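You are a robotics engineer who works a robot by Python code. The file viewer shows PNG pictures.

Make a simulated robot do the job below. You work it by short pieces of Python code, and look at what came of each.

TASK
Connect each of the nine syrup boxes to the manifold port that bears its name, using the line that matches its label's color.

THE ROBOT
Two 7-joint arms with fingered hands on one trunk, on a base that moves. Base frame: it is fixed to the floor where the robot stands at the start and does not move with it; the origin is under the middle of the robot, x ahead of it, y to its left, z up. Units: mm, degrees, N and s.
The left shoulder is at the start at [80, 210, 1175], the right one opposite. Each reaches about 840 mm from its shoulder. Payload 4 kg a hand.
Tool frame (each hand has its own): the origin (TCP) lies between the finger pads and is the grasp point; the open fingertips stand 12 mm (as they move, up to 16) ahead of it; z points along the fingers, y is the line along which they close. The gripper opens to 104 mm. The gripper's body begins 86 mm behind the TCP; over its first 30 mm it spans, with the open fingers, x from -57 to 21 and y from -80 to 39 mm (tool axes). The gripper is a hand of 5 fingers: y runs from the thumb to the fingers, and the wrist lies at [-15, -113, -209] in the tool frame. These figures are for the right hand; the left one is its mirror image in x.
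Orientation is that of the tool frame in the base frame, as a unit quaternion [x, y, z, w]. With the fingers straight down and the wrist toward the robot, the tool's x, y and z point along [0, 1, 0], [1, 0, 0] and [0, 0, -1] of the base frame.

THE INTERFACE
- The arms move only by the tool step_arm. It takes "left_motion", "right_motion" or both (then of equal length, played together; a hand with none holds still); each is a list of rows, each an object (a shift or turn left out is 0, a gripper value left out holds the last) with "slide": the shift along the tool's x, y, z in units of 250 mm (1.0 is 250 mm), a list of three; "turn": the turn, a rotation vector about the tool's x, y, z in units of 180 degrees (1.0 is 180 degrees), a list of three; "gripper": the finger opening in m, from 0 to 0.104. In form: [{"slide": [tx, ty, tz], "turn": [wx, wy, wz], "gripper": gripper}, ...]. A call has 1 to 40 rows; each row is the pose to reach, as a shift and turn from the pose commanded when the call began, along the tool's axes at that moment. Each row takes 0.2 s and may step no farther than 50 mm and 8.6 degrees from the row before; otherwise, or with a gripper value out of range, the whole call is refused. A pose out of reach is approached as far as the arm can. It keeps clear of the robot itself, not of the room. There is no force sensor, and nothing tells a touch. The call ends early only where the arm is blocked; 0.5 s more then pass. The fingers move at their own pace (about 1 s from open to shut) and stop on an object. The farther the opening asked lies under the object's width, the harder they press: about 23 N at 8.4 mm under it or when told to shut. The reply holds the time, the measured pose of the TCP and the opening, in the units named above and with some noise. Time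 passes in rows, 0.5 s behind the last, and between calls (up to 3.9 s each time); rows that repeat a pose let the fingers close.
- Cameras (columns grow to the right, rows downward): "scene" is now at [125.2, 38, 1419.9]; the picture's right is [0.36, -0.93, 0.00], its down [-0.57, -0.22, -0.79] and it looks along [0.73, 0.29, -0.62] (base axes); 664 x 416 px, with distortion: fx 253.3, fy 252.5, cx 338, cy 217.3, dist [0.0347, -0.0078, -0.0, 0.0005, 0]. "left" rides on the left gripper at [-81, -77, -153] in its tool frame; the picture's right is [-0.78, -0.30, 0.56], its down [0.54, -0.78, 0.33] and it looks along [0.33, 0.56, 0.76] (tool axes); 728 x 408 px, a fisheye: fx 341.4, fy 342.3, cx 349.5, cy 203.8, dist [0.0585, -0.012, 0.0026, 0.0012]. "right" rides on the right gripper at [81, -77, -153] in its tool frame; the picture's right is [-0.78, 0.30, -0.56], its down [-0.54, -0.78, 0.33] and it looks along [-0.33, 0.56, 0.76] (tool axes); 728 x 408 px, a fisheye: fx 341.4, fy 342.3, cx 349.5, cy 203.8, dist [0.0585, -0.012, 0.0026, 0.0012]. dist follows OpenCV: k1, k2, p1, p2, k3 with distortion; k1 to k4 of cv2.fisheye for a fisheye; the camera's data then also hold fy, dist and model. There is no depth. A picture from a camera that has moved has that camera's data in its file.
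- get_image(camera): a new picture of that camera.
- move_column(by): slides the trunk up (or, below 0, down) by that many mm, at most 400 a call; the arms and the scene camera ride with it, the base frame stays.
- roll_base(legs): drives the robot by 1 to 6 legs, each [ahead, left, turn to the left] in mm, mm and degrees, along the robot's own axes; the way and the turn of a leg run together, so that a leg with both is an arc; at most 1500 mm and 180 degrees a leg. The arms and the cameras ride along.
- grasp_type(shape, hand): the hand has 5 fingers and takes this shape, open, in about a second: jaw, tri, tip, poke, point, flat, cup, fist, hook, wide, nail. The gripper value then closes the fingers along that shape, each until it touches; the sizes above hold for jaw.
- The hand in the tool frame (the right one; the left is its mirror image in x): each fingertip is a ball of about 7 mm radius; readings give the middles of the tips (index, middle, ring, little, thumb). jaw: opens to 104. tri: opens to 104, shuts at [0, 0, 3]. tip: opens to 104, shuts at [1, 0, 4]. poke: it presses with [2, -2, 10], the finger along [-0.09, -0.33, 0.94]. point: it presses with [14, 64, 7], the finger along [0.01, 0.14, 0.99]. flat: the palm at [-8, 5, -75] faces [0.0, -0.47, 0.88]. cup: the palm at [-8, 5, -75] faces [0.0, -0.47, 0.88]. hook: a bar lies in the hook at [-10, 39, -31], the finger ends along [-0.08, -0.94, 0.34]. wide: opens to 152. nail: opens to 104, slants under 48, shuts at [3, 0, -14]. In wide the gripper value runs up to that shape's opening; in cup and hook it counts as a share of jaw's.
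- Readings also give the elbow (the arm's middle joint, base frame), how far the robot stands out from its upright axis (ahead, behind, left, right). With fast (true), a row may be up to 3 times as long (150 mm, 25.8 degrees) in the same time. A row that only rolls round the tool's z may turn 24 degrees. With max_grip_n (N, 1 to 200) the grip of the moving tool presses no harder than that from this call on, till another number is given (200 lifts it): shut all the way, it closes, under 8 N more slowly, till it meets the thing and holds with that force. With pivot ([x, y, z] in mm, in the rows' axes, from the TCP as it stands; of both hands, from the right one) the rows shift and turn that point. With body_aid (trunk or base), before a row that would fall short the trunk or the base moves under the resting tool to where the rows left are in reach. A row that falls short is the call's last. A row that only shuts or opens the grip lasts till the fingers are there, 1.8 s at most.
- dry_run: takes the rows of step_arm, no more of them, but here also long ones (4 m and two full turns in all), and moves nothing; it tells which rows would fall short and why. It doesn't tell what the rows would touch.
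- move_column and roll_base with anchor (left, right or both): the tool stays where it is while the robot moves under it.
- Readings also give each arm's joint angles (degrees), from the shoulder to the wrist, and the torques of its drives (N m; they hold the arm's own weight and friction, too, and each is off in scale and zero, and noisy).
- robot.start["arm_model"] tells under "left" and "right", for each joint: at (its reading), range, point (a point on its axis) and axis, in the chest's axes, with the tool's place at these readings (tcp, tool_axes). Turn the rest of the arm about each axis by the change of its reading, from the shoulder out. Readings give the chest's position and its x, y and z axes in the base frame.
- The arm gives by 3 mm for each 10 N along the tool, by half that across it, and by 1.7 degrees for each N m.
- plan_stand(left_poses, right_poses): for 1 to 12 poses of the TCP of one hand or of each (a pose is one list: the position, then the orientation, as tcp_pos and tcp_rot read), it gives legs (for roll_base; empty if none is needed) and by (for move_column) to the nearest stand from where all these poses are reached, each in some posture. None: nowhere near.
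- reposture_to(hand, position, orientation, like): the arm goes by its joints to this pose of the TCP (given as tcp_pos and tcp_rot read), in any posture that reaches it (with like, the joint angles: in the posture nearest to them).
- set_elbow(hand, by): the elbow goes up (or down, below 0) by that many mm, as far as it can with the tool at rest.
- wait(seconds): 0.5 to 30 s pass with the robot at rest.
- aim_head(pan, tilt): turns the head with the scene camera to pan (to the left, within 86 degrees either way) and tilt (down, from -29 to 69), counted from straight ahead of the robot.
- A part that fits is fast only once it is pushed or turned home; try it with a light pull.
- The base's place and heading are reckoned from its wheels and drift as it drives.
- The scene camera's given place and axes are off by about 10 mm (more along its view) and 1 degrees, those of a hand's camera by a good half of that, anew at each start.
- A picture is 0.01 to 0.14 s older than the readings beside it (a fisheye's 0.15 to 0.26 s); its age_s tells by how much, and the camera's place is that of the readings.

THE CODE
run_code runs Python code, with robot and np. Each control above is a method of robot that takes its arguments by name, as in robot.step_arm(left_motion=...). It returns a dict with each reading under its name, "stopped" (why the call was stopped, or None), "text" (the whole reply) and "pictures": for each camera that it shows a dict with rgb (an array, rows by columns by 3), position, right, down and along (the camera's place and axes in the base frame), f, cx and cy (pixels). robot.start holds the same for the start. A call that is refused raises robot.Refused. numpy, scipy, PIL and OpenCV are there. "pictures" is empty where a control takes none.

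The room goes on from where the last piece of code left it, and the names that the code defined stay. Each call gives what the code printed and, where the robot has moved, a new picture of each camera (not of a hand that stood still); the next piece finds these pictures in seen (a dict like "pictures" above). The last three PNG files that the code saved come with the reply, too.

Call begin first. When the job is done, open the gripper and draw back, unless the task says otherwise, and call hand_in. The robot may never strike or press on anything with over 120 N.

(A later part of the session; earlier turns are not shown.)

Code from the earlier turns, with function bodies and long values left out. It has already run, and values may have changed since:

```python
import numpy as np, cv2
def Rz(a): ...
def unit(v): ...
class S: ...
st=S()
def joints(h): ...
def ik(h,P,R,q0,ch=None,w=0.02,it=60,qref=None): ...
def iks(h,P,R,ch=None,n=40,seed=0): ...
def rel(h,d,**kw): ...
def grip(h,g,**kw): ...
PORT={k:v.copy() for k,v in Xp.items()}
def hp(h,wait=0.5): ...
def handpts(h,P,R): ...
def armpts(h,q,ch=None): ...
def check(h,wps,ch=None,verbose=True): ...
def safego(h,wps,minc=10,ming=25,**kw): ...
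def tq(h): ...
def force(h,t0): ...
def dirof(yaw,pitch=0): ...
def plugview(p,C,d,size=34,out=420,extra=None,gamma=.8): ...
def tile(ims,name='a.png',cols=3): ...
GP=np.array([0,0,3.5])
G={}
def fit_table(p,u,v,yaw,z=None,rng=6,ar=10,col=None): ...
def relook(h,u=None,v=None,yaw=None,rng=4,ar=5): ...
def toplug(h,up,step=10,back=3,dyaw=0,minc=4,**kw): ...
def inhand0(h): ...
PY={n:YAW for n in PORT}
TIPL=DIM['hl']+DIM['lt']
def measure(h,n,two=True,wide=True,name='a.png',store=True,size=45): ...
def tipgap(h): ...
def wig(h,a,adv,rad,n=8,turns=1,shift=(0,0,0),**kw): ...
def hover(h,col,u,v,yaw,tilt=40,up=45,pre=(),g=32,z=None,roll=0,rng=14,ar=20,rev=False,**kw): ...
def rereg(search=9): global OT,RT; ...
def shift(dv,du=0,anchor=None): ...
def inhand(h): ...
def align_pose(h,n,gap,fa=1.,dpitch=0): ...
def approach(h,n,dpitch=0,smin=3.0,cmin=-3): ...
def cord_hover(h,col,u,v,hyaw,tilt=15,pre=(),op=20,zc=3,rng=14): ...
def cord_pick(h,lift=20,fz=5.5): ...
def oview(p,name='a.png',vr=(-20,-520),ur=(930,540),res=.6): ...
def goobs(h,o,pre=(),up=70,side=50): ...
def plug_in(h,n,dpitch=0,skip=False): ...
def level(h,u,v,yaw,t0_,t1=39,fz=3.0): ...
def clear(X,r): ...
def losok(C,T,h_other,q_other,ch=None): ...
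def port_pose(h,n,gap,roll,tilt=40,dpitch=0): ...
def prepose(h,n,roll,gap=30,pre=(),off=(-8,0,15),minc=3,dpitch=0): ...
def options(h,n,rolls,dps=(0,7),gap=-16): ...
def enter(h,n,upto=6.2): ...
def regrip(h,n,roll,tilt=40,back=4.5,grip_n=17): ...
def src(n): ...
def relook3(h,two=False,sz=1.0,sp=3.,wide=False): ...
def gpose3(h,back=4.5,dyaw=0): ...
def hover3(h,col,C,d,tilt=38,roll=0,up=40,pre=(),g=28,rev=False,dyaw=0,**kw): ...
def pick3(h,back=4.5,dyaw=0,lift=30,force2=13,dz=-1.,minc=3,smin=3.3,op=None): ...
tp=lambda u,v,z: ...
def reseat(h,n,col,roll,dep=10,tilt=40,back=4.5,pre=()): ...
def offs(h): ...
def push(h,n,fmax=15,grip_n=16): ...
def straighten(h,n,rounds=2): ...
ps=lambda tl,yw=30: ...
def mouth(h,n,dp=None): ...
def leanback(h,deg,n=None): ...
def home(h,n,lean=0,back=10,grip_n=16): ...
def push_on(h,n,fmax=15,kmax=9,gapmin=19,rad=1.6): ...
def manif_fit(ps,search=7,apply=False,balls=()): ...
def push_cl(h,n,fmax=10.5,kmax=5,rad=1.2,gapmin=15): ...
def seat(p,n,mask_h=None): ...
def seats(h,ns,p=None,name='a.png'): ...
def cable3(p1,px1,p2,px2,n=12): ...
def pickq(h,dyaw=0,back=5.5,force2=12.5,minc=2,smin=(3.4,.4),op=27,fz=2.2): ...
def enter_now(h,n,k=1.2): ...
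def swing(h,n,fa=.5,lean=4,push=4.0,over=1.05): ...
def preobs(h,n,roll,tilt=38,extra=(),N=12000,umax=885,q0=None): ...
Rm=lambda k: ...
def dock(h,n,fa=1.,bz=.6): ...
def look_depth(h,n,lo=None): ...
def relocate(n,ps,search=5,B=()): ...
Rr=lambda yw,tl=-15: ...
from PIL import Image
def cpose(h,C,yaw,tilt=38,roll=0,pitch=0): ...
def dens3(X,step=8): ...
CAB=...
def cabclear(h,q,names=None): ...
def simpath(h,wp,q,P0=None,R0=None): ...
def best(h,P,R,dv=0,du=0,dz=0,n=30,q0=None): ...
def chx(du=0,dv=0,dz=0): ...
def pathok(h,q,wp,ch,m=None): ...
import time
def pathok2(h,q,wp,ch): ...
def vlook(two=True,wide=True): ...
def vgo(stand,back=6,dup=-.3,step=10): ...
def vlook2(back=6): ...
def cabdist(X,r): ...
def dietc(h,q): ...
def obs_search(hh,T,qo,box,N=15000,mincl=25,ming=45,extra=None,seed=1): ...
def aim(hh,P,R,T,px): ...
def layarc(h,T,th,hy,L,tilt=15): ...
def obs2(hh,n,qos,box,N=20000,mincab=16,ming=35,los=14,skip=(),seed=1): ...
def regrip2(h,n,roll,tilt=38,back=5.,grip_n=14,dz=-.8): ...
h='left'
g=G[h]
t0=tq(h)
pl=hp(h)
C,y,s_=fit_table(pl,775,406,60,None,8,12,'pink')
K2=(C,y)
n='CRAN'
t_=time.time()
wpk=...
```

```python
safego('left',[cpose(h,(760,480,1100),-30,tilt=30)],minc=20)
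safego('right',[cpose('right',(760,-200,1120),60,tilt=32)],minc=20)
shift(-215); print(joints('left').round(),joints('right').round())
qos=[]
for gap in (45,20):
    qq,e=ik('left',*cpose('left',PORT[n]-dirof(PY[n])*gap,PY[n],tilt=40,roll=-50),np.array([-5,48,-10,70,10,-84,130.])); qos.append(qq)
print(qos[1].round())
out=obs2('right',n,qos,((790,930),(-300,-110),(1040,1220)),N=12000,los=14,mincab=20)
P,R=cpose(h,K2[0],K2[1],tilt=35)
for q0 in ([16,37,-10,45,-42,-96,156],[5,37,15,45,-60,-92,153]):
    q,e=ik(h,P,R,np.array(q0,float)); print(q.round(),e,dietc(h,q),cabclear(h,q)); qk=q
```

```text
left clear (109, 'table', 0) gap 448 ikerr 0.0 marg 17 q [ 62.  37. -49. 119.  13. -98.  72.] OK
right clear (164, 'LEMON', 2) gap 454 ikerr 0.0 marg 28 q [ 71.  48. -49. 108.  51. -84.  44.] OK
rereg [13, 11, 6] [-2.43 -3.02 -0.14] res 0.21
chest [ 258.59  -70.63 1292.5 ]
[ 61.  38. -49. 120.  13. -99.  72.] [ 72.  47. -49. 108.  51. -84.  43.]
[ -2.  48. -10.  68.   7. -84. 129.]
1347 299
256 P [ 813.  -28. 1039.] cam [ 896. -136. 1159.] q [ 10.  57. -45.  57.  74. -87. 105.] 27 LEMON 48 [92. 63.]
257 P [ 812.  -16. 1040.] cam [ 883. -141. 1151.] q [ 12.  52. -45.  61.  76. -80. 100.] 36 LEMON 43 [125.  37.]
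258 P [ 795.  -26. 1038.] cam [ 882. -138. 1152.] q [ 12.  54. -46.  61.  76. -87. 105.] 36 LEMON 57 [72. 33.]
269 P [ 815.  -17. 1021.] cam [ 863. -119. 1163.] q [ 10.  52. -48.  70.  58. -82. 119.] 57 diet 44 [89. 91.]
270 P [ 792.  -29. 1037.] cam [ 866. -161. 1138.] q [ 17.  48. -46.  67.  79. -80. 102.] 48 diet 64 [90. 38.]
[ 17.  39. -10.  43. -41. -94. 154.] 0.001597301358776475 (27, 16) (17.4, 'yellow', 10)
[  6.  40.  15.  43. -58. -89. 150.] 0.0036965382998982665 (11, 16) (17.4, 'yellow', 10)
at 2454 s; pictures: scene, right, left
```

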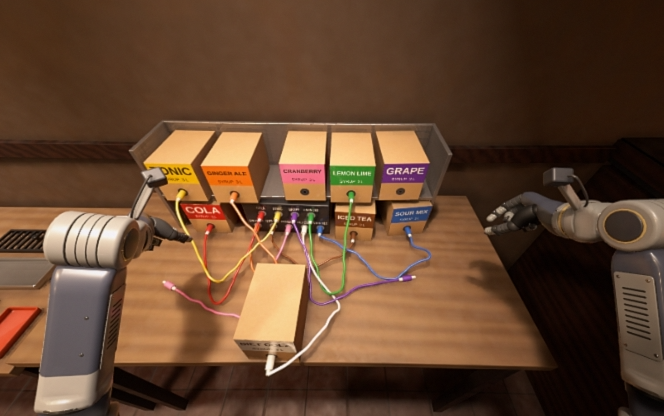

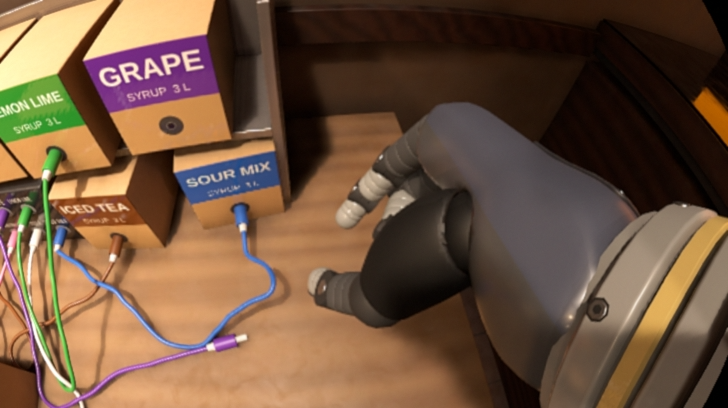

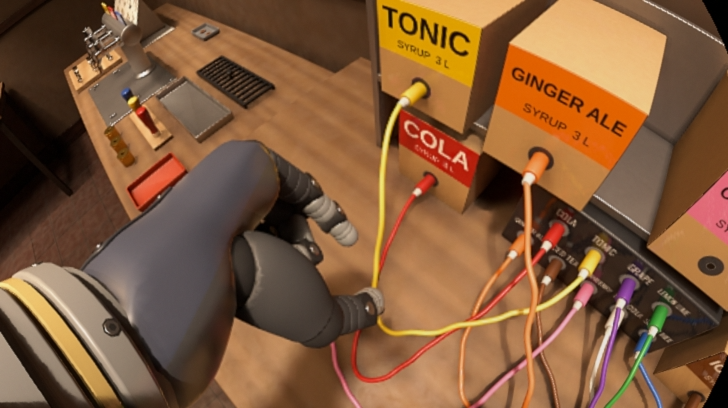

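```python
o=out[3]; Po,Ro=o[1]+[0,-22,10],o[2]
simpath('right',[(Po+[-10,-90,60],Ro),(Po,Ro)],joints('right'))
safego('right',[(Po+[-10,-90,60],Ro),(Po,Ro)],minc=20,g=0)
pre=[cpose(h,(770,420,1020),0,tilt=32),cpose(h,(775,410,950),40,tilt=34)]
simpath(h,pre+[cpose(h,K2[0]+[0,0,40],K2[1]-4,tilt=35)],joints(h))
im=hover(h,'pink',K2[0][0],K2[0][1],K2[1]-4,tilt=35,up=40,g=27,pre=pre,rng=6,minc=8); tile([im]); print(joints(h).round(),dietc(h,joints(h)))
g=G[h]; wpk=[cpose(h,g['C']+[0,0,40],g['yaw']-4,tilt=35),cpose(h,(790,350,1010),40,tilt=36,roll=-15),cpose(h,(835,200,1085),10,tilt=38,roll=-35),cpose(h,(895,60,1062),-5,tilt=40,roll=-48),cpose(h,PORT[n]-dirof(PY[n])*45,PY[n],tilt=40,roll=-50),cpose(h,PORT[n]-dirof(PY[n])*20,PY[n],tilt=40,roll=-50)]
wp0=[cpose(h,g['C'],g['yaw']-4,tilt=35)]; simpath(h,wp0+wpk,joints(h)); check(h,wp0+wpk)
```

```text
[ 805. -129. 1091.] [ 24.  55. -42.  80.  64. -97. 115.] 0.0 (119, 'GRAPE', 13) (88.7, 'loop2', 2)
[ 815.  -39. 1031.] [ 13.  51. -46.  72.  58. -85. 118.] 0.2 (68, 'LEMON', 13) (25.8, 'loop2', 2)
right clear (68, 'LEMON', 13) gap 262 ikerr 0.0 marg 15 q [ 13.  51. -46.  72.  58. -85. 118.] OK
[ 768.  420. 1023.] [ 66.  32. -47.  98.  -6. -83.  86.] 0.0 (146, 'diet', 16) (108.2, 'yellow', 1)
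[774. 409. 953.] [  42.   36.  -44.   74.  -25. -101.  134.] 0.0 (85, 'diet', 16) (57.6, 'yellow', 7)
[773. 404. 903.] [  32.   40.  -39.   55.  -23. -103.  153.] 0.0 (40, 'table', 0) (38.3, 'yellow', 7)
left clear (40, 'table', 0) gap 175 ikerr 0.0 marg 11 q [  29.   42.  -39.   53.  -22. -104.  155.] OK
plug [775.96 403.42 860.5 ] 60.7 score [4.27 1.36] tool-cmd [-0.99  0.53  0.48] [-0.76  2.72 -0.27]
[  29.   41.  -38.   55.  -24. -104.  154.] (60, 12)
[775. 402. 863.] [ 28.  40. -37.  46. -23. -98. 158.] 0.0 (0, 'table', 0) (20.2, 'yellow', 10)
[775. 402. 903.] [  30.   41.  -37.   54.  -24. -104.  154.] 0.3 (13, 'table', 0) (27.5, 'yellow', 10)
[ 788.  349. 1013.] [  37.   37.  -37.   88.  -18. -109.  136.] 0.0 (51, 'table', 0) (32.9, 'yellow', 7)
[ 833.  201. 1087.] [  29.   42.  -29.  100.    7. -109.  127.] 0.0 (69, 'diet', 15) (63.8, 'yellow', 1)
[ 893.   62. 1064.] [ 16.  44. -27.  86.  18. -93. 130.] 0.2 (39, 'diet', 15) (50.4, 'loop', 2)
[ 925.   17. 1042.] [  8.  47. -28.  75.  16. -86. 138.] 0.0 (33, 'CRAN', 0) (66.5, 'purple', 2)
[ 950.   16. 1042.] [  7.  51. -27.  68.  17. -83. 137.] 0.3 (8, 'CRAN', 0) (64.5, 'purple', 2)
left clear (0, 'table', 0) gap 61 ikerr 0.0 marg 5 q [  7.  51. -27.  68.  17. -83. 137.] OK
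at 2465 s; pictures: scene, right, left, a.png
```

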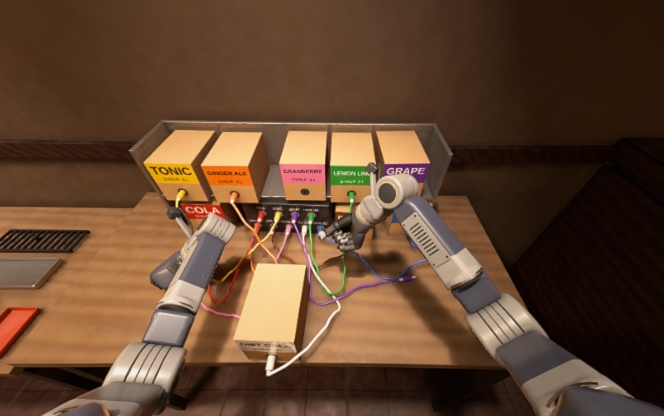

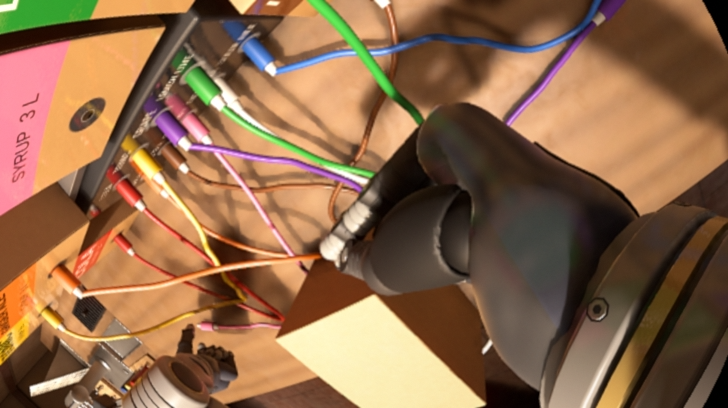

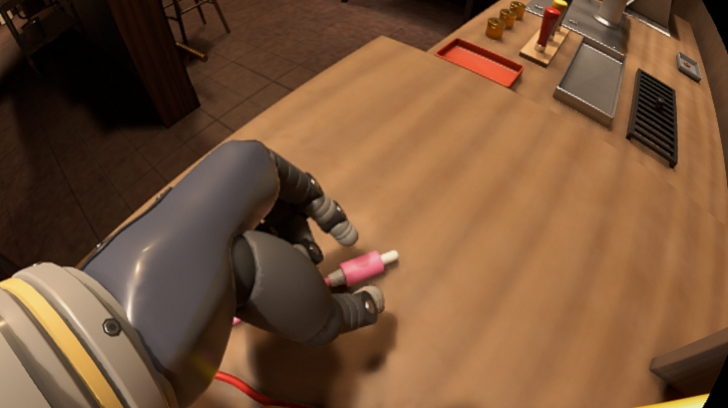

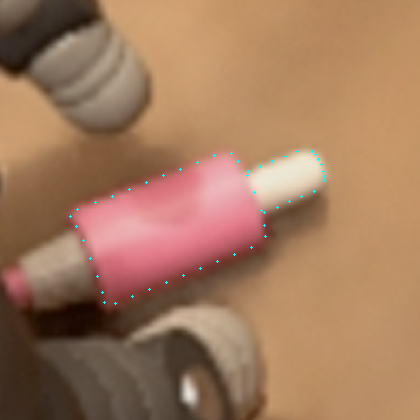

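```python
wpk=[cpose(h,(785,350,955),48,tilt=35,roll=-12,pitch=10),cpose(h,(805,240,1020),20,tilt=36,roll=-35,pitch=14),cpose(h,(850,110,1052),-8,tilt=38,roll=-50,pitch=10)]
simpath(h,[cpose(h,g['C']+[0,0,35],g['yaw']-2,tilt=35)]+wpk+[cpose(h,PORT[n]-dirof(PY[n])*45,PY[n],tilt=40,roll=-52)],joints(h))
ok=pickq(h,dyaw=-2,back=6.5,force2=12,op=27); print(ok)
if ok:
    P,R=st.cmd[h]; P1,R1=port_pose(h,n,16,-52,tilt=40)
    ok=safego(h,[(P+[0,0,30],R)]+wpk+[(P1+[-10,8,0],R1),(P1,R1)],minc=3,step=28,astep=8); print(offs(h))
    if ok: measure(h,n)
```

```text
[775. 402. 898.] [  29.   42.  -36.   51.  -23. -104.  156.] 0.2 (35, 'table', 0) (29.0, 'yellow', 7)
[783. 349. 957.] [  35.   30.  -41.   81.  -29. -102.  153.] 0.0 (43, 'table', 0) (27.1, 'yellow', 7)
[ 802.  241. 1022.] [ 44.  19. -41. 109.  -9. -85. 131.] 0.0 (54, 'diet', 16) (34.9, 'yellow', 1)
[ 848.  112. 1053.] [ 37.  32. -37. 100.  27. -84. 120.] 0.0 (39, 'diet', 5) (28.7, 'loop', 2)
[ 925.   17. 1042.] [ 15.  49. -37.  75.  24. -83. 142.] 0.0 (33, 'CRAN', 0) (35.2, 'loop', 2)
plug [776.47 403.67 860.5 ] 60.6 score [4.3  1.34] tool-cmd [-0.85  0.3   1.44] [-0.28  2.24 -0.09]
plug [776.97 402.61 860.5 ] 60.5 score [4.3  1.33] tool-cmd [-0.41 -1.78 -0.12] [-1.33 -0.02  1.57]
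F [ 0.53  1.45 -2.39] tips above axis -2.1 back 7.4 Ct [-7.26  0.45  6.03]
gaps 25.5 {'out': -1.6, 'back': 7.0, 'skew': -0.2, 'gap': 26.8, 'mid': np.float64(-56.0)}
True
left clear (19, 'table', 0) gap 66 ikerr 0.3 marg 10 q [ 17.  50. -39.  75.  29. -85. 137.] OK
{'out': -2.5, 'back': 6.5, 'skew': 1.7, 'gap': 26.0, 'mid': np.float64(-57.9)}
 reg left 7 seen [-0.6 -0.5  1.5  0.  -0.   0.1]; reg right 5 seen [-0.3  1.   1.   0.2  0.1  0.1];
tip-port [-16.3   -1.97   8.22] yaw/pitch 3.2 10.4 score [4.52, 3.86] Ct [-8.17 -3.31  6.75] dt [-0.9  -0.08  0.43] w 6.4
at 2482 s; pictures: scene, left, a.png
```

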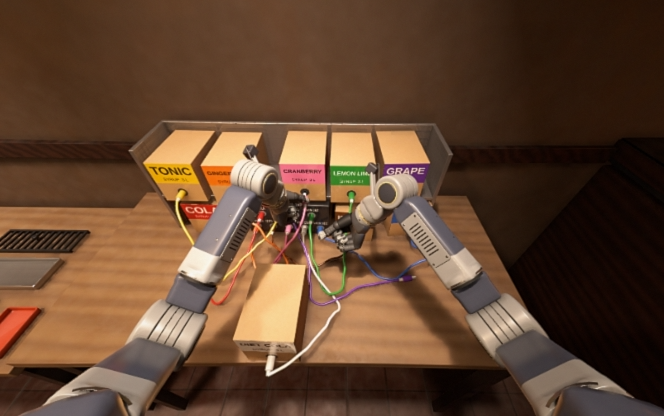

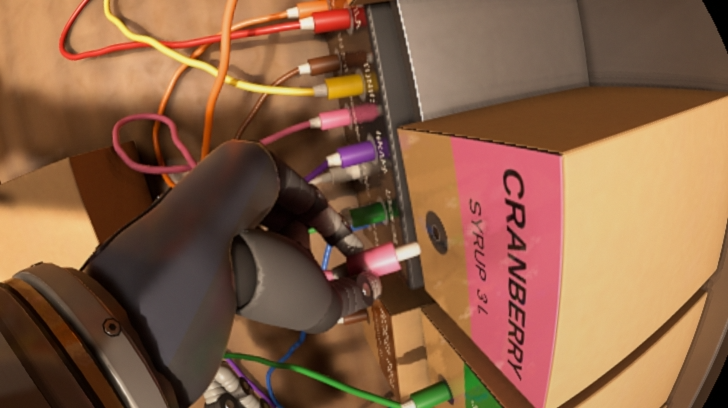

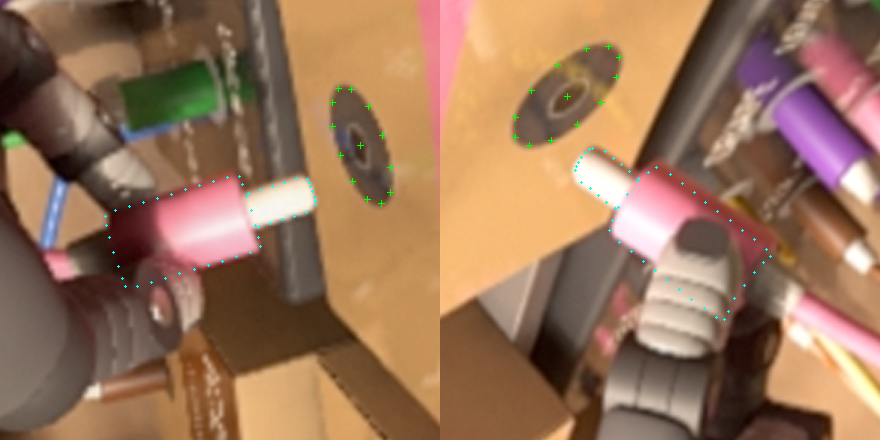

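```python
ok=dock(h,n); print(ok)
if ok and np.hypot(*g['ea'])<7: print(home(h,n,grip_n=13))
```

```text
turn share 1.0 final clearance (16.318052606466495, 'CRAN', 0) 73
reg: no ports
 reg right 4 seen [ 0.4  0.2  0.8  0.1  0.  -0. ];
tip-port [-5.63  0.12  1.35] yaw/pitch 1.2 -0.7 score [4.21, 3.95] Ct [-8.05 -2.57  7.48] dt [-0.9  -0.06  0.43] w 5.4
enter [ 1.89 -0.01  1.53]
enter2 [2.75 0.86 0.02]
reg: no ports
 reg right 5 seen [-0.4  0.6  1.5  0.2  0.   0.1];
tip-port [ 0.7  -1.7  -0.61] yaw/pitch -9.0 -9.7 score [3.95, 3.37] Ct [-7.72 -4.95  1.33] dt [-0.78 -0.04  0.63] w 6.6
not in the mouth
False
at 2496 s; pictures: scene, left, a.png
```

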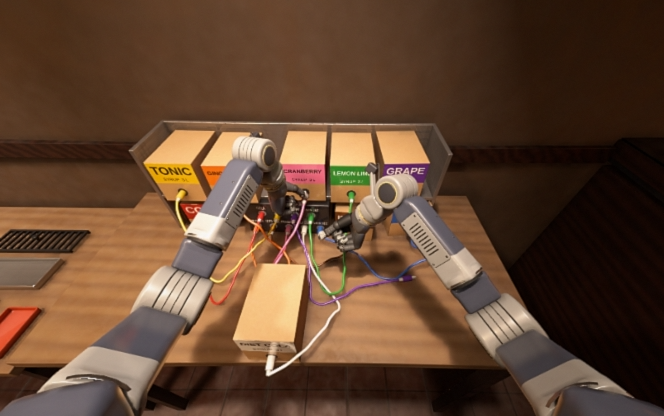

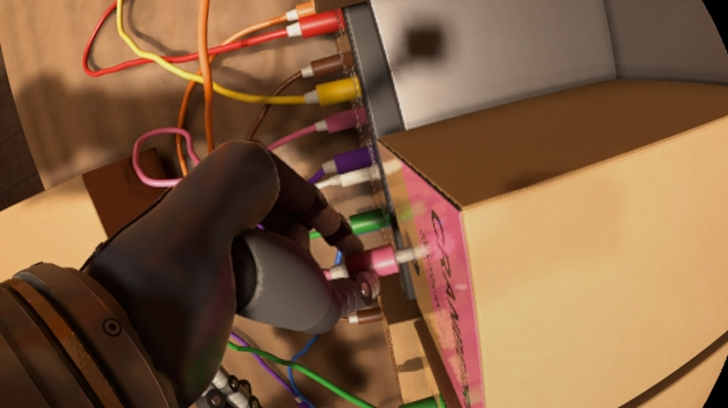

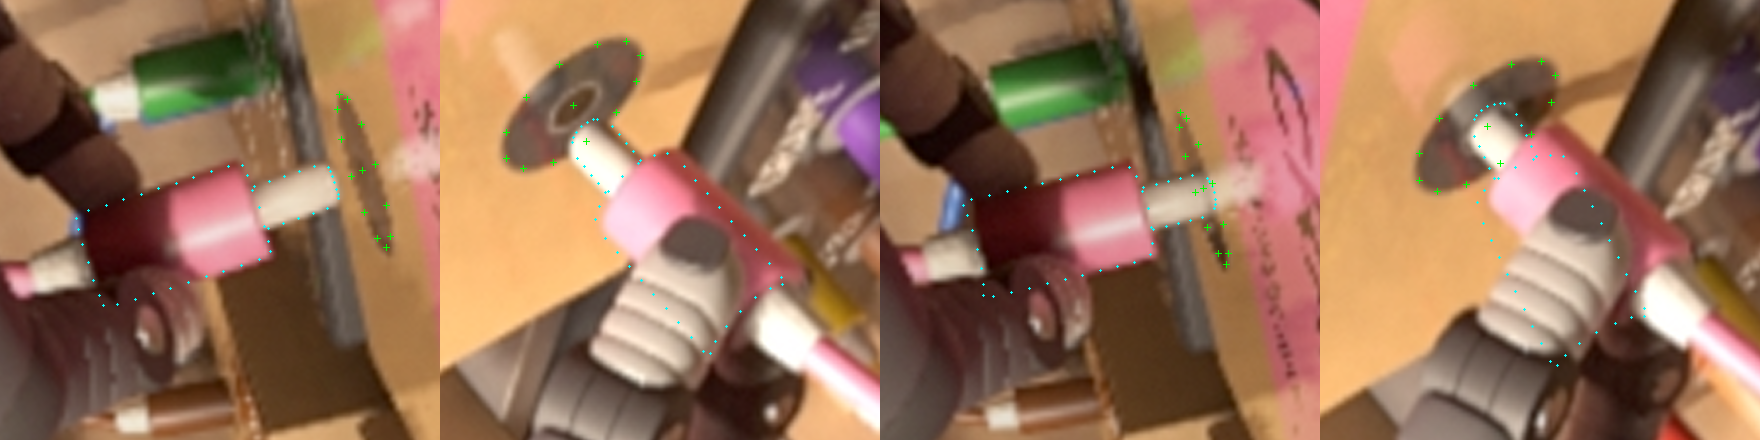

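```python
g['Ct']=np.array([-7.5,-2.5,7.5]); g['dt']=unit(np.array([-.9,-.06,.43]))
measure(h,n,wide=False,size=36); print(offs(h),force(h,g['t0']))
```

```text
reg: no ports
 reg right 5 seen [-0.5  0.6  1.5  0.2  0.   0.1];
tip-port [ 3.66 -0.38  1.96] yaw/pitch 2.0 9.5 score [3.99, 4.31] Ct [-7.51 -2.17  9.01] dt [-0.93 -0.19  0.31] w 6.6
{'out': 2.2, 'back': 7.5, 'skew': -7.9, 'gap': 25.6, 'mid': np.float64(-59.4)} [ 3.57  0.66 -0.57]
at 2500 s; pictures: scene, a.png
```

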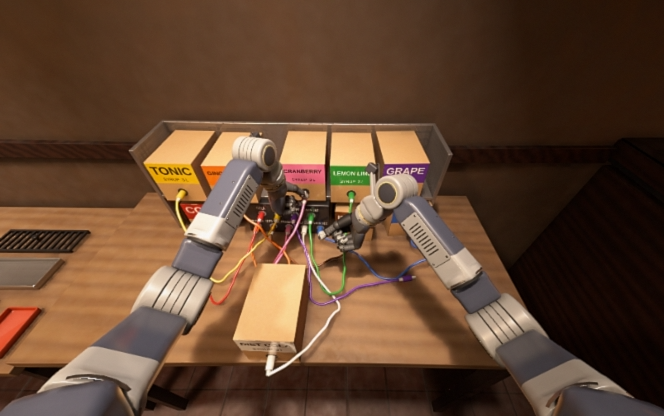

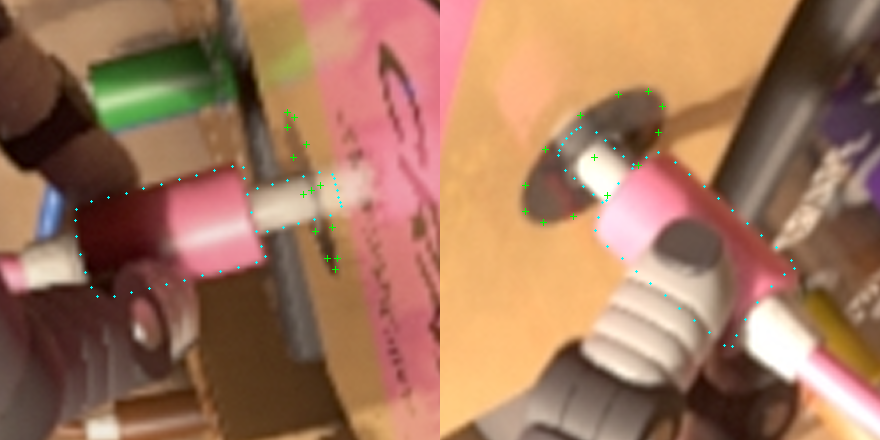

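```python
g['dep']=g['e'][0]
dd=swing(h,n,fa=.3,lean=8); g['dep']=dd[0]
measure(h,n,wide=False,size=36); print(offs(h),force(h,g['t0']))
if g['e'][0]>3.5 and np.hypot(*g['ea'])<5.5 and min(g['s2'])>3.7: print(home(h,n,grip_n=13))
```

```text
swing clearance (30.343024764431675, 'CRAN', 0)
swung [3.19 1.49 0.69] (6.3, 29.5, 5.8)
 reg left 2 seen [-0.7  0.4  3.8 -0.1  0.   0.2]; reg right 4 seen [ 0.4  0.2  0.9  0.1  0.  -0.1];
tip-port [6.02 0.22 1.4 ] yaw/pitch -0.3 -0.8 score [3.82, 4.21] Ct [-7.32 -2.91  8.05] dt [-0.82 -0.11  0.56] w 6.6
{'out': -0.2, 'back': 6.6, 'skew': -5.0, 'gap': 25.4, 'mid': np.float64(-59.4)} [1.5  1.05 1.35]
clearance (17.640315760304816, 'CRAN', 0)
0 [ 3.7 -0.3  1.9] (7.4, 30.0, 7.2) 25.6 -0.1
1 [ 5.3 -0.6  1.9] (8.4, 28.7, 8.9) 25.0 -0.6
reg: no ports
2 [10.  -0.5  1.3] (8.2, 32.7, 9.4) 24.6 -0.8
3 [ 8.6 -0.   2.2] (12.2, 34.5, 14.4) 25.1 0.2
seat [ 8.63 -0.57  1.22]
pull [-5.02  1.08  1.19] depth (12.5, 30.0, 11.3)
free depth (12.2, 35.2, 0.8)
True
at 2535 s; pictures: scene, left, a.png
```

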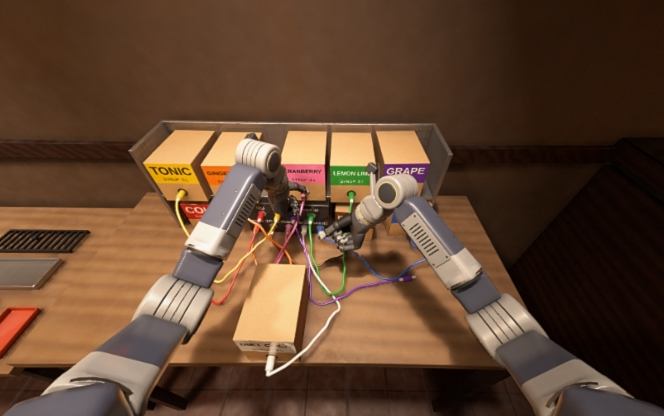

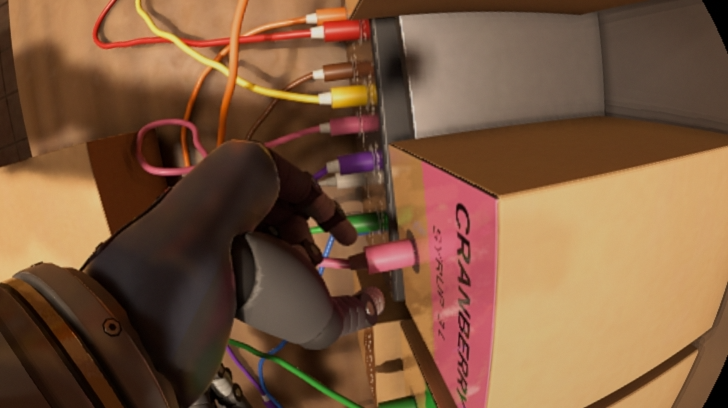

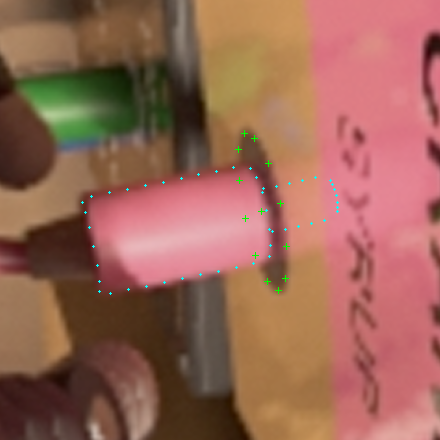

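```python
a=dirof(PY[n]); P,R=hp(h)['T']; g['Ct']=R.T@(PORT[n]+a*(12.3-TIPL)-P); g['dt']=R.T@a; measure(h,n,wide=False,size=36,name=None); g['dep']=12.3
regrip2(h,n,-50,tilt=41,back=20.5,grip_n=9,dz=-.3)
for k in range(4):
    F=force(h,g['t0']); lat=F-a*(F@a); adv=float(np.clip((11.5-F@a)/1.7,-1,3.))
    wig(h,a,adv,1.3,shift=-np.clip(lat*.4,-1.2,1.2)); F=force(h,g['t0']); d=look_depth(h,n,8); print(k,F.round(1),d,offs(h))
    if F@a>10.5 and k>=2 or tipgap(h)>27 or tipgap(h)<14: break
rel(h,-a*max(0,F@a)/1.6); grip(h,28); grip(h,28); rel(h,-a*6+[0,0,3]); print(look_depth(h,n,6))
pr=hp('right',0); seats('right',['CRAN','mGRAPE','mLEMON','mSOUR'],p=pr)
```

```text
reg left 1 seen [-0.2 -0.5  0.1  0.  -0.  -0. ]; reg right 4 seen [ 0.5  0.1  0.6  0.1  0.  -0. ];
tip-port [12.19 -0.47  1.6 ] yaw/pitch -0.4 2.9 score [4.2, 4.14] Ct [-12.91   1.81  21.28] dt [-0.83 -0.16  0.53] w 29.0
(44.93088671915177, 'CRAN', 0)
before closing (12.2, 40.7, 12.0) [ 0.51 -0.43  0.05]
[ 1.24 -1.56  1.71] {'out': 0.3, 'back': 20.0, 'skew': 7.0, 'gap': 19.7, 'mid': np.float64(-58.3)}
0 [ 7.3 -2.4  1.1] (12.0, 41.7, 13.5) {'out': -0.3, 'back': 20.8, 'skew': 7.8, 'gap': 18.4, 'mid': np.float64(-58.3)}
1 [ 9.3 -1.8  1.8] (12.5, 38.9, 14.6) {'out': -0.6, 'back': 21.4, 'skew': 11.3, 'gap': 18.6, 'mid': np.float64(-58.3)}
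2 [ 9.5 -2.6  0.5] (12.8, 35.4, 14.8) {'out': -0.6, 'back': 21.4, 'skew': 11.3, 'gap': 18.6, 'mid': np.float64(-58.3)}
3 [ 9.7 -1.4  0.5] (12.8, 37.6, 15.0) {'out': -0.6, 'back': 21.4, 'skew': 11.3, 'gap': 18.6, 'mid': np.float64(-58.3)}
(13.0, 36.0, 7.5)
CRAN front (12.75, 37.1) rear (15.25, 3.5) True
mGRAPE front (12.5, 26.9) rear (12.5, 4.8) False
mLEMON front (12.25, 23.9) rear (11.5, 4.6) True
mSOUR front (12.5, 16.5) rear (12.0, 5.4) True
at 2567 s; pictures: scene, left, a.png
```

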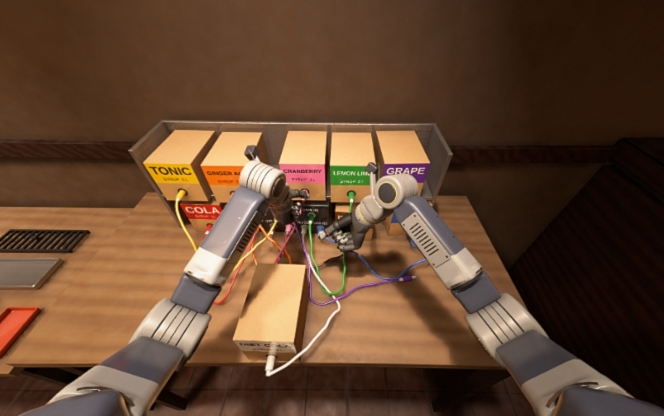

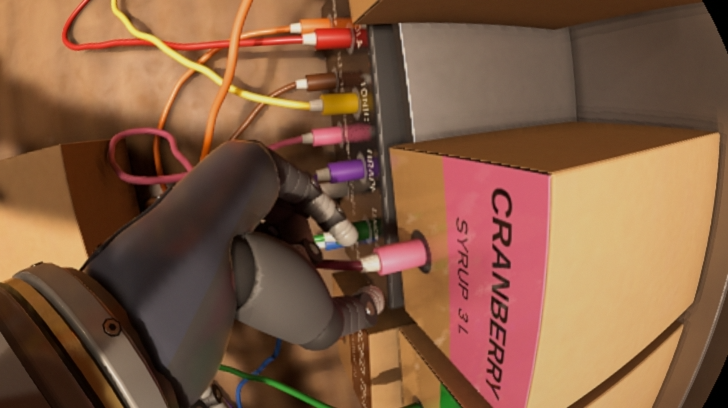

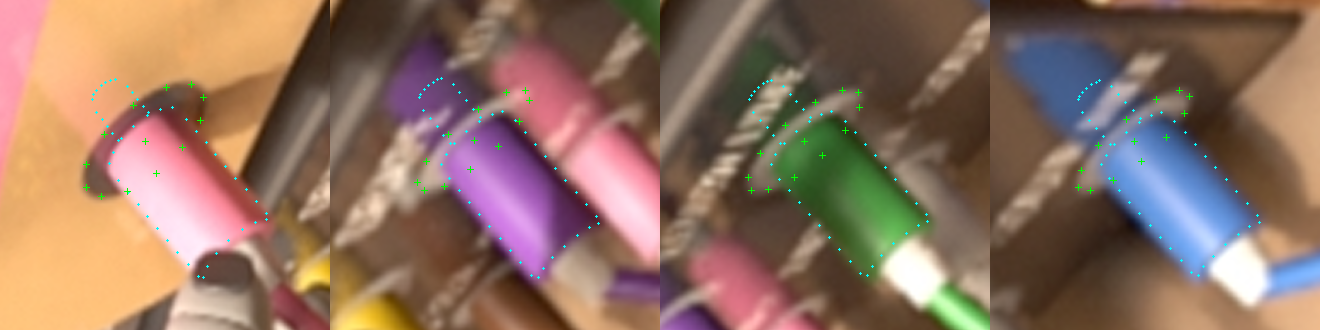

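```python
P,R=st.cmd[h]
safego(h,[(P-R[:,2]*18+[0,0,10],R),(P-R[:,2]*30+[0,0,55],R)],minc=5,step=10)
pr=hp('right',0); Image.fromarray(pr['rgb']).resize((1456,816),Image.LANCZOS).save('r.png')
```

```text
left clear (39, 'CRAN', 0) gap 71 ikerr 0.0 marg 21 q [ 17.  55. -37.  82.  26. -94. 143.] OK
at 2571 s; pictures: scene, left, r.png
```

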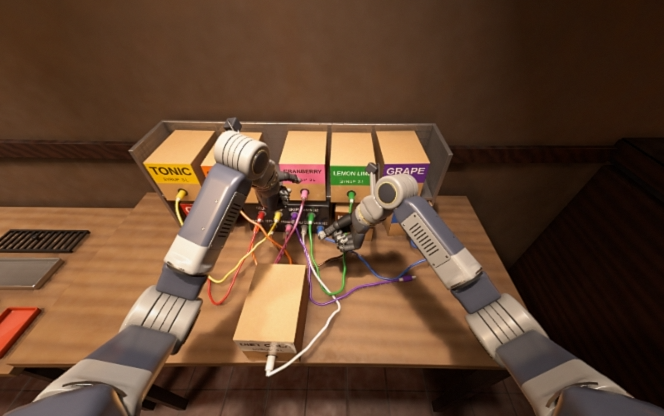

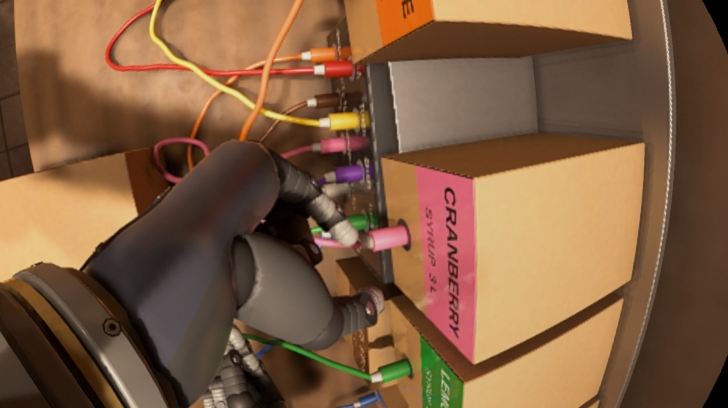

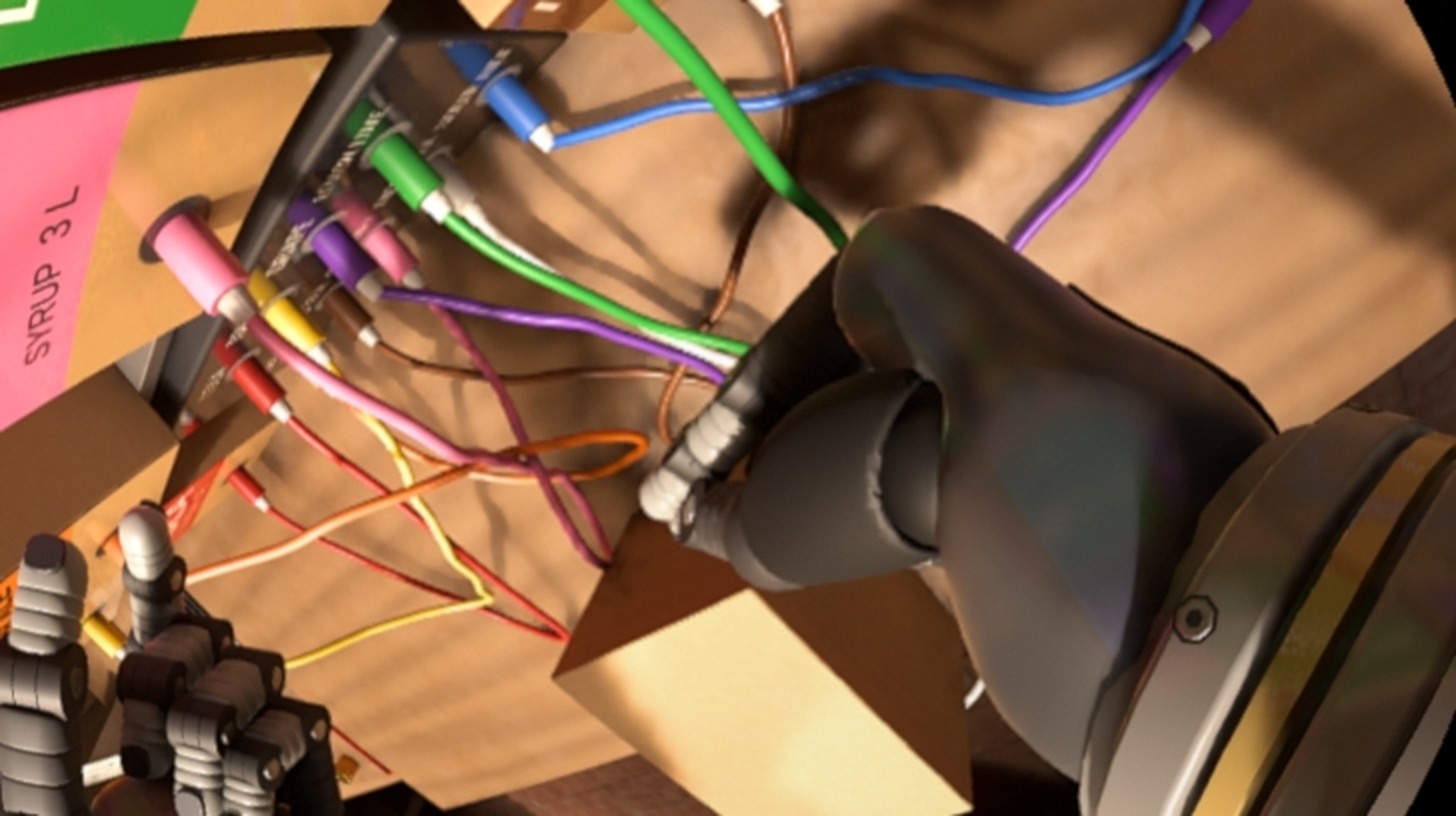

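```python
CAB['pink']=dens3([(968,13,1040),(930,14,1040),(880,35,1010),(830,80,960),(790,120,920),(755,140,900),(790,110,880),(930,84,884)])
safego('left',[cpose('left',(800,120,1170),-30,tilt=38,roll=-25)],minc=15)
P,R=st.cmd['right']; safego('right',[(P+[-15,-30,60],R),cpose('right',(740,-260,1130),60,tilt=32)],minc=20,g=27)
shift(-185)
h='left'; n='GRAPE'; qos=[]
for gap in (45,20):
    qq,e=ik('left',*cpose('left',PORT[n]-dirof(PY[n])*gap,PY[n],tilt=41,roll=-38),np.array([-5,48,-30,70,20,-84,140.])); qos.append(qq)
print(qos[1].round(),e,PORT[n],PY[n])
out=obs2('right',n,qos,((790,930),(-580,-390),(1040,1220)),N=10000,los=14,mincab=20,skip=('purple',))
im=hover(h,'purple',778,-290,-80,tilt=37,up=40,g=25,pre=[cpose(h,(760,-200,1100),-60,tilt=36),cpose(h,(775,-285,980),-80,tilt=37)],rng=10,minc=8); tile([im])
```

```text
left clear (61, 'CRAN', 0) gap 93 ikerr 0.0 marg 4 q [  38.   58.  -41.  107.   37. -111.  107.] OK
right clear (83, 'LEMON', 13) gap 151 ikerr 0.0 marg 15 q [ 56.  53. -62. 123.  37. -91.  77.] OK
rereg [5, 8, 6] [ 1.85 -6.28 -0.03] res 0.41
chest [ 253.42 -248.53 1291.6 ]
[-10.  60. -34.  54.   7. -84. 150.] 0.0037682028164331576 [ 967.41 -274.93 1039.61] -2.2
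3666 283
197 P [ 855. -313.  948.] cam [ 902. -392. 1105.] q [ 17.  55. -45.  44.  69. -77.  59.] 23 panelR 61 [79. 46.]
211 P [ 873. -331.  953.] cam [ 914. -429. 1101.] q [ 20.  53. -45.  48.  66. -75.  79.] 28 panelR 61 [ 56. 209.]
215 P [ 903. -300.  952.] cam [ 882. -410. 1096.] q [ 21.  43. -49.  64.  48. -57. 115.] 27 SOUR 39 [118. 279.]
217 P [ 851. -297.  951.] cam [ 879. -423. 1080.] q [ 23.  44. -44.  55.  74. -68.  72.] 56 panelR 49 [ 66. 117.]
218 P [ 858. -341.  937.] cam [ 873. -394. 1110.] q [ 24.  52. -52.  55.  61. -70.  56.] 33 SOUR 79 [79. 15.]
left clear (36, 'diet', 17) gap 128 ikerr 0.0 marg 8 q [ 40.  35. -93.  92.   8. -45.  89.] OK
plug [ 776.17 -281.8   860.5 ] -81.3 score [4.38 1.18] tool-cmd [ 1.1   2.52 -0.5 ] [0.78 1.99 0.5 ]
at 2585 s; pictures: scene, right, left, a.png
```

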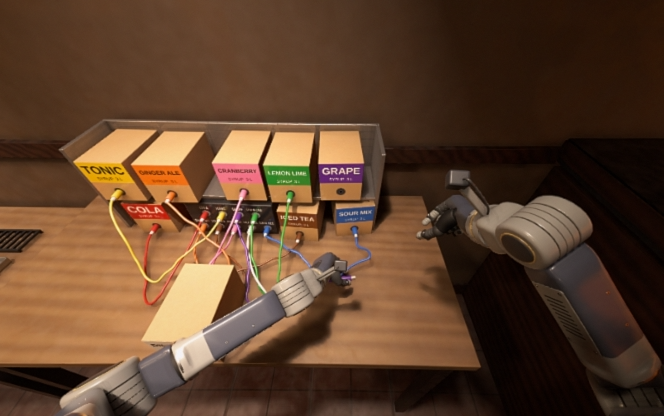

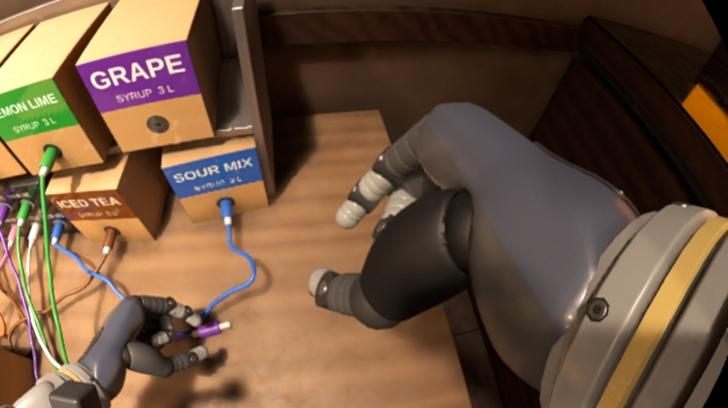

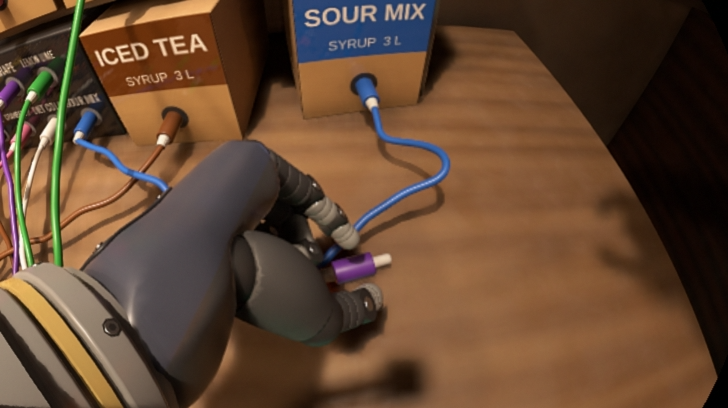

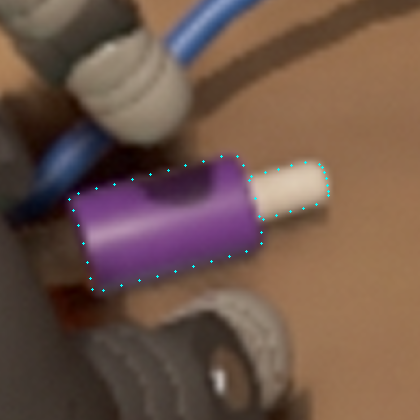

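```python
o=out[3]; Po,Ro=o[1]+[0,-10,8],o[2]
safego('right',[(Po+[-25,-170,60],Ro)],minc=20,g=0); g=G[h]
relook(h); toplug(h,14,back=-13,minc=2,g=23); relook(h); toplug(h,4,step=5,back=-13,minc=2); t0=tq(h); toplug(h,1.2,step=3,back=-13,minc=2); print(force(h,t0))
toplug(h,1.2,step=4,back=5,minc=2); im=relook(h,rng=3); print(force(h,t0))
tile([plugview(g['p'],g['C'],dirof(g['yaw']),size=45,out=600)])
```

```text
right clear (124, 'table', 2) gap 140 ikerr 0.0 marg 25 q [ 44.  52. -44.  56.  81. -88.  63.] OK
plug [ 776.11 -281.76  860.5 ] -80.9 score [4.42 1.19] tool-cmd [ 1.24  2.31 -0.5 ] [0.84 1.87 0.5 ]
plug [ 778.22 -281.51  860.5 ] -84.6 score [3.66 0.8 ] tool-cmd [ 2.74  2.54 -0.25] [ 1.    1.63 -0.8 ]
[-2.35  2.27  0.94]
plug [ 773.73 -281.66  860.5 ] -79.0 score [4.79 1.27] tool-cmd [ 0.78  2.62 -0.55] [ 0.62  2.3  -0.75]
[-1.22  1.19  0.32]
at 2596 s; pictures: scene, right, left, a.png
```

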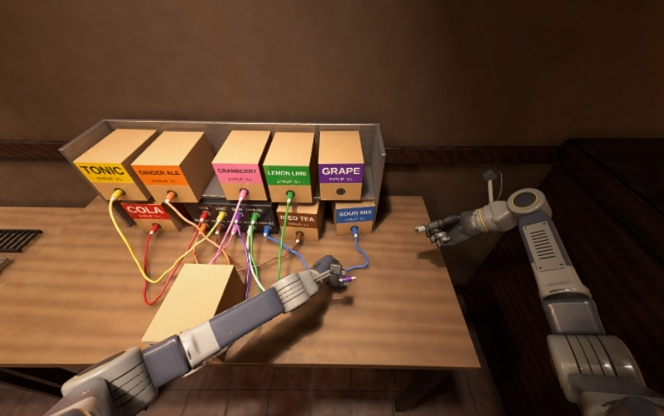

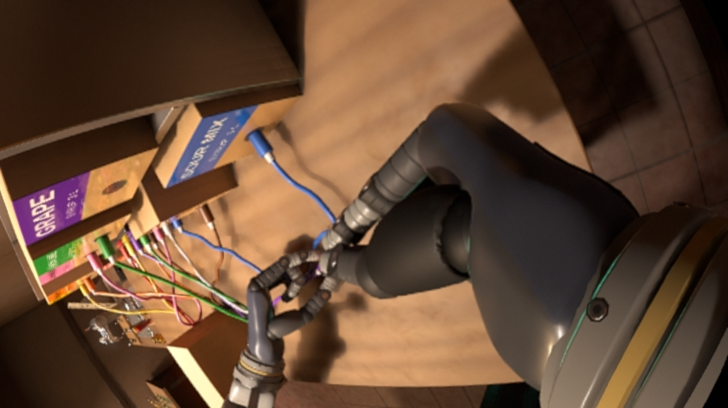

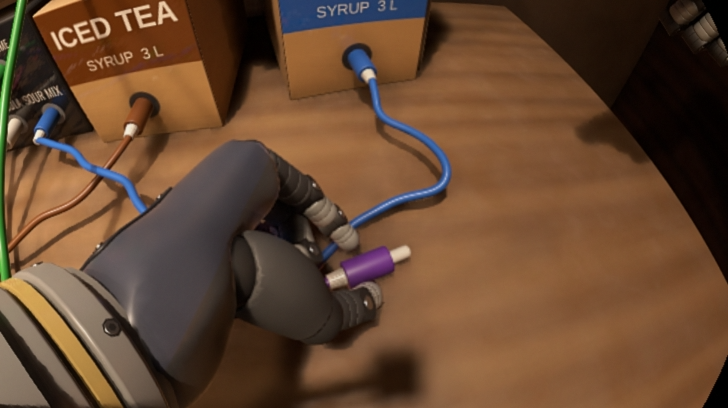

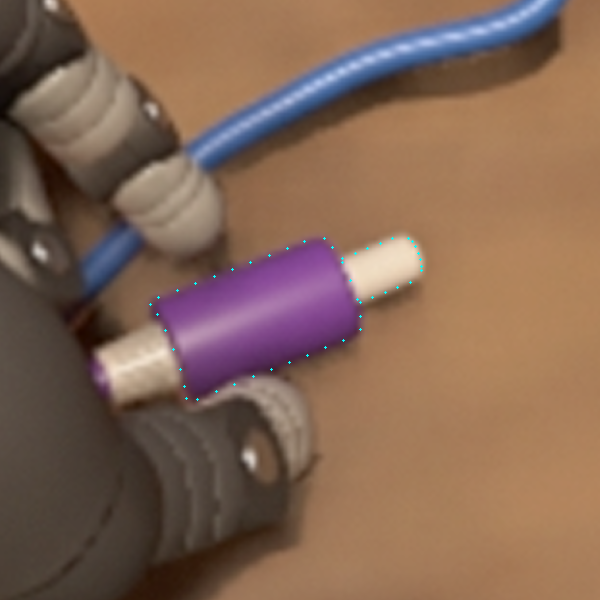

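```python
t0=tq(h); toplug(h,-1,step=2.5,back=6,minc=2); F=force(h,t0)
for k in range(4):
    if F[2]<-2.2: break
    rel(h,[0,0,-1]); F=force(h,t0)
if F[2]<-4.4: rel(h,[0,0,1.]); F=force(h,t0)
relook(h,rng=2); Ct,dt=inhand0(h); up=g['T'][1].T@[0,0,1.]; print('F',F,'tips above axis',round((GP-Ct)@up,1),'back',round((Ct-GP)@dt,1))
grip(h,0,max_grip_n=7); a_=tipgap(h); rel(h,[0,0,6],step=3); grip(h,0,max_grip_n=12)
f=np.array(st.r[h+'_fingertips']); g['Ct'][1]=(f[0,1]+f[4,1])/2; print(round(a_,1),offs(h))
if tipgap(h)>21:
    P,R=st.cmd[h]; P1,R1=port_pose(h,n,16,-40,tilt=42)
    wp=[(P+[-3,0,30],R),cpose(h,(810,-275,950),-62,tilt=37,roll=-15,pitch=10),cpose(h,(875,-265,1020),-30,tilt=39,roll=-35,pitch=10),(P1+[-10,3,0],R1),(P1,R1)]
    ok=safego(h,wp,minc=3,step=28,astep=8); print(offs(h))
    if ok: safego('right',[(Po,Ro)],minc=15,step=48); measure(h,n)
```

```text
plug [ 775.22 -283.38  860.5 ] -77.0 score [4.7  1.28] tool-cmd [3.33 1.47 2.97] [2.05 1.05 1.26]
F [-6.91  3.95 -2.36] tips above axis 1.0 back 6.3
26.4 {'out': 0.0, 'back': 5.7, 'skew': 6.5, 'gap': 25.6, 'mid': np.float64(-57.2)}
left clear (19, 'table', 0) gap 175 ikerr 0.2 marg 17 q [  0.  61. -50.  64.  22. -86. 154.] OK
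{'out': 0.0, 'back': 6.6, 'skew': 3.5, 'gap': 26.3, 'mid': np.float64(-58.1)}
right clear (56, 'SOUR', 3) gap 51 ikerr 0.0 marg 29 q [ 26.  45. -47.  56.  76. -68.  72.] OK
 reg left 2 seen [ 1.4  3.   0.1 -0.1  0.2  0.1]; reg right 2 seen [ 2.2 -2.9 -0.6 -0.1 -0.1 -0. ];
tip-port [-14.63  -8.47  -0.44] yaw/pitch -8.6 6.8 score [4.65, 4.33] Ct [-3.21 -1.35 11.96] dt [-0.78 -0.16  0.6 ] w 3.5
at 2612 s; pictures: scene, right, left, a.png
```

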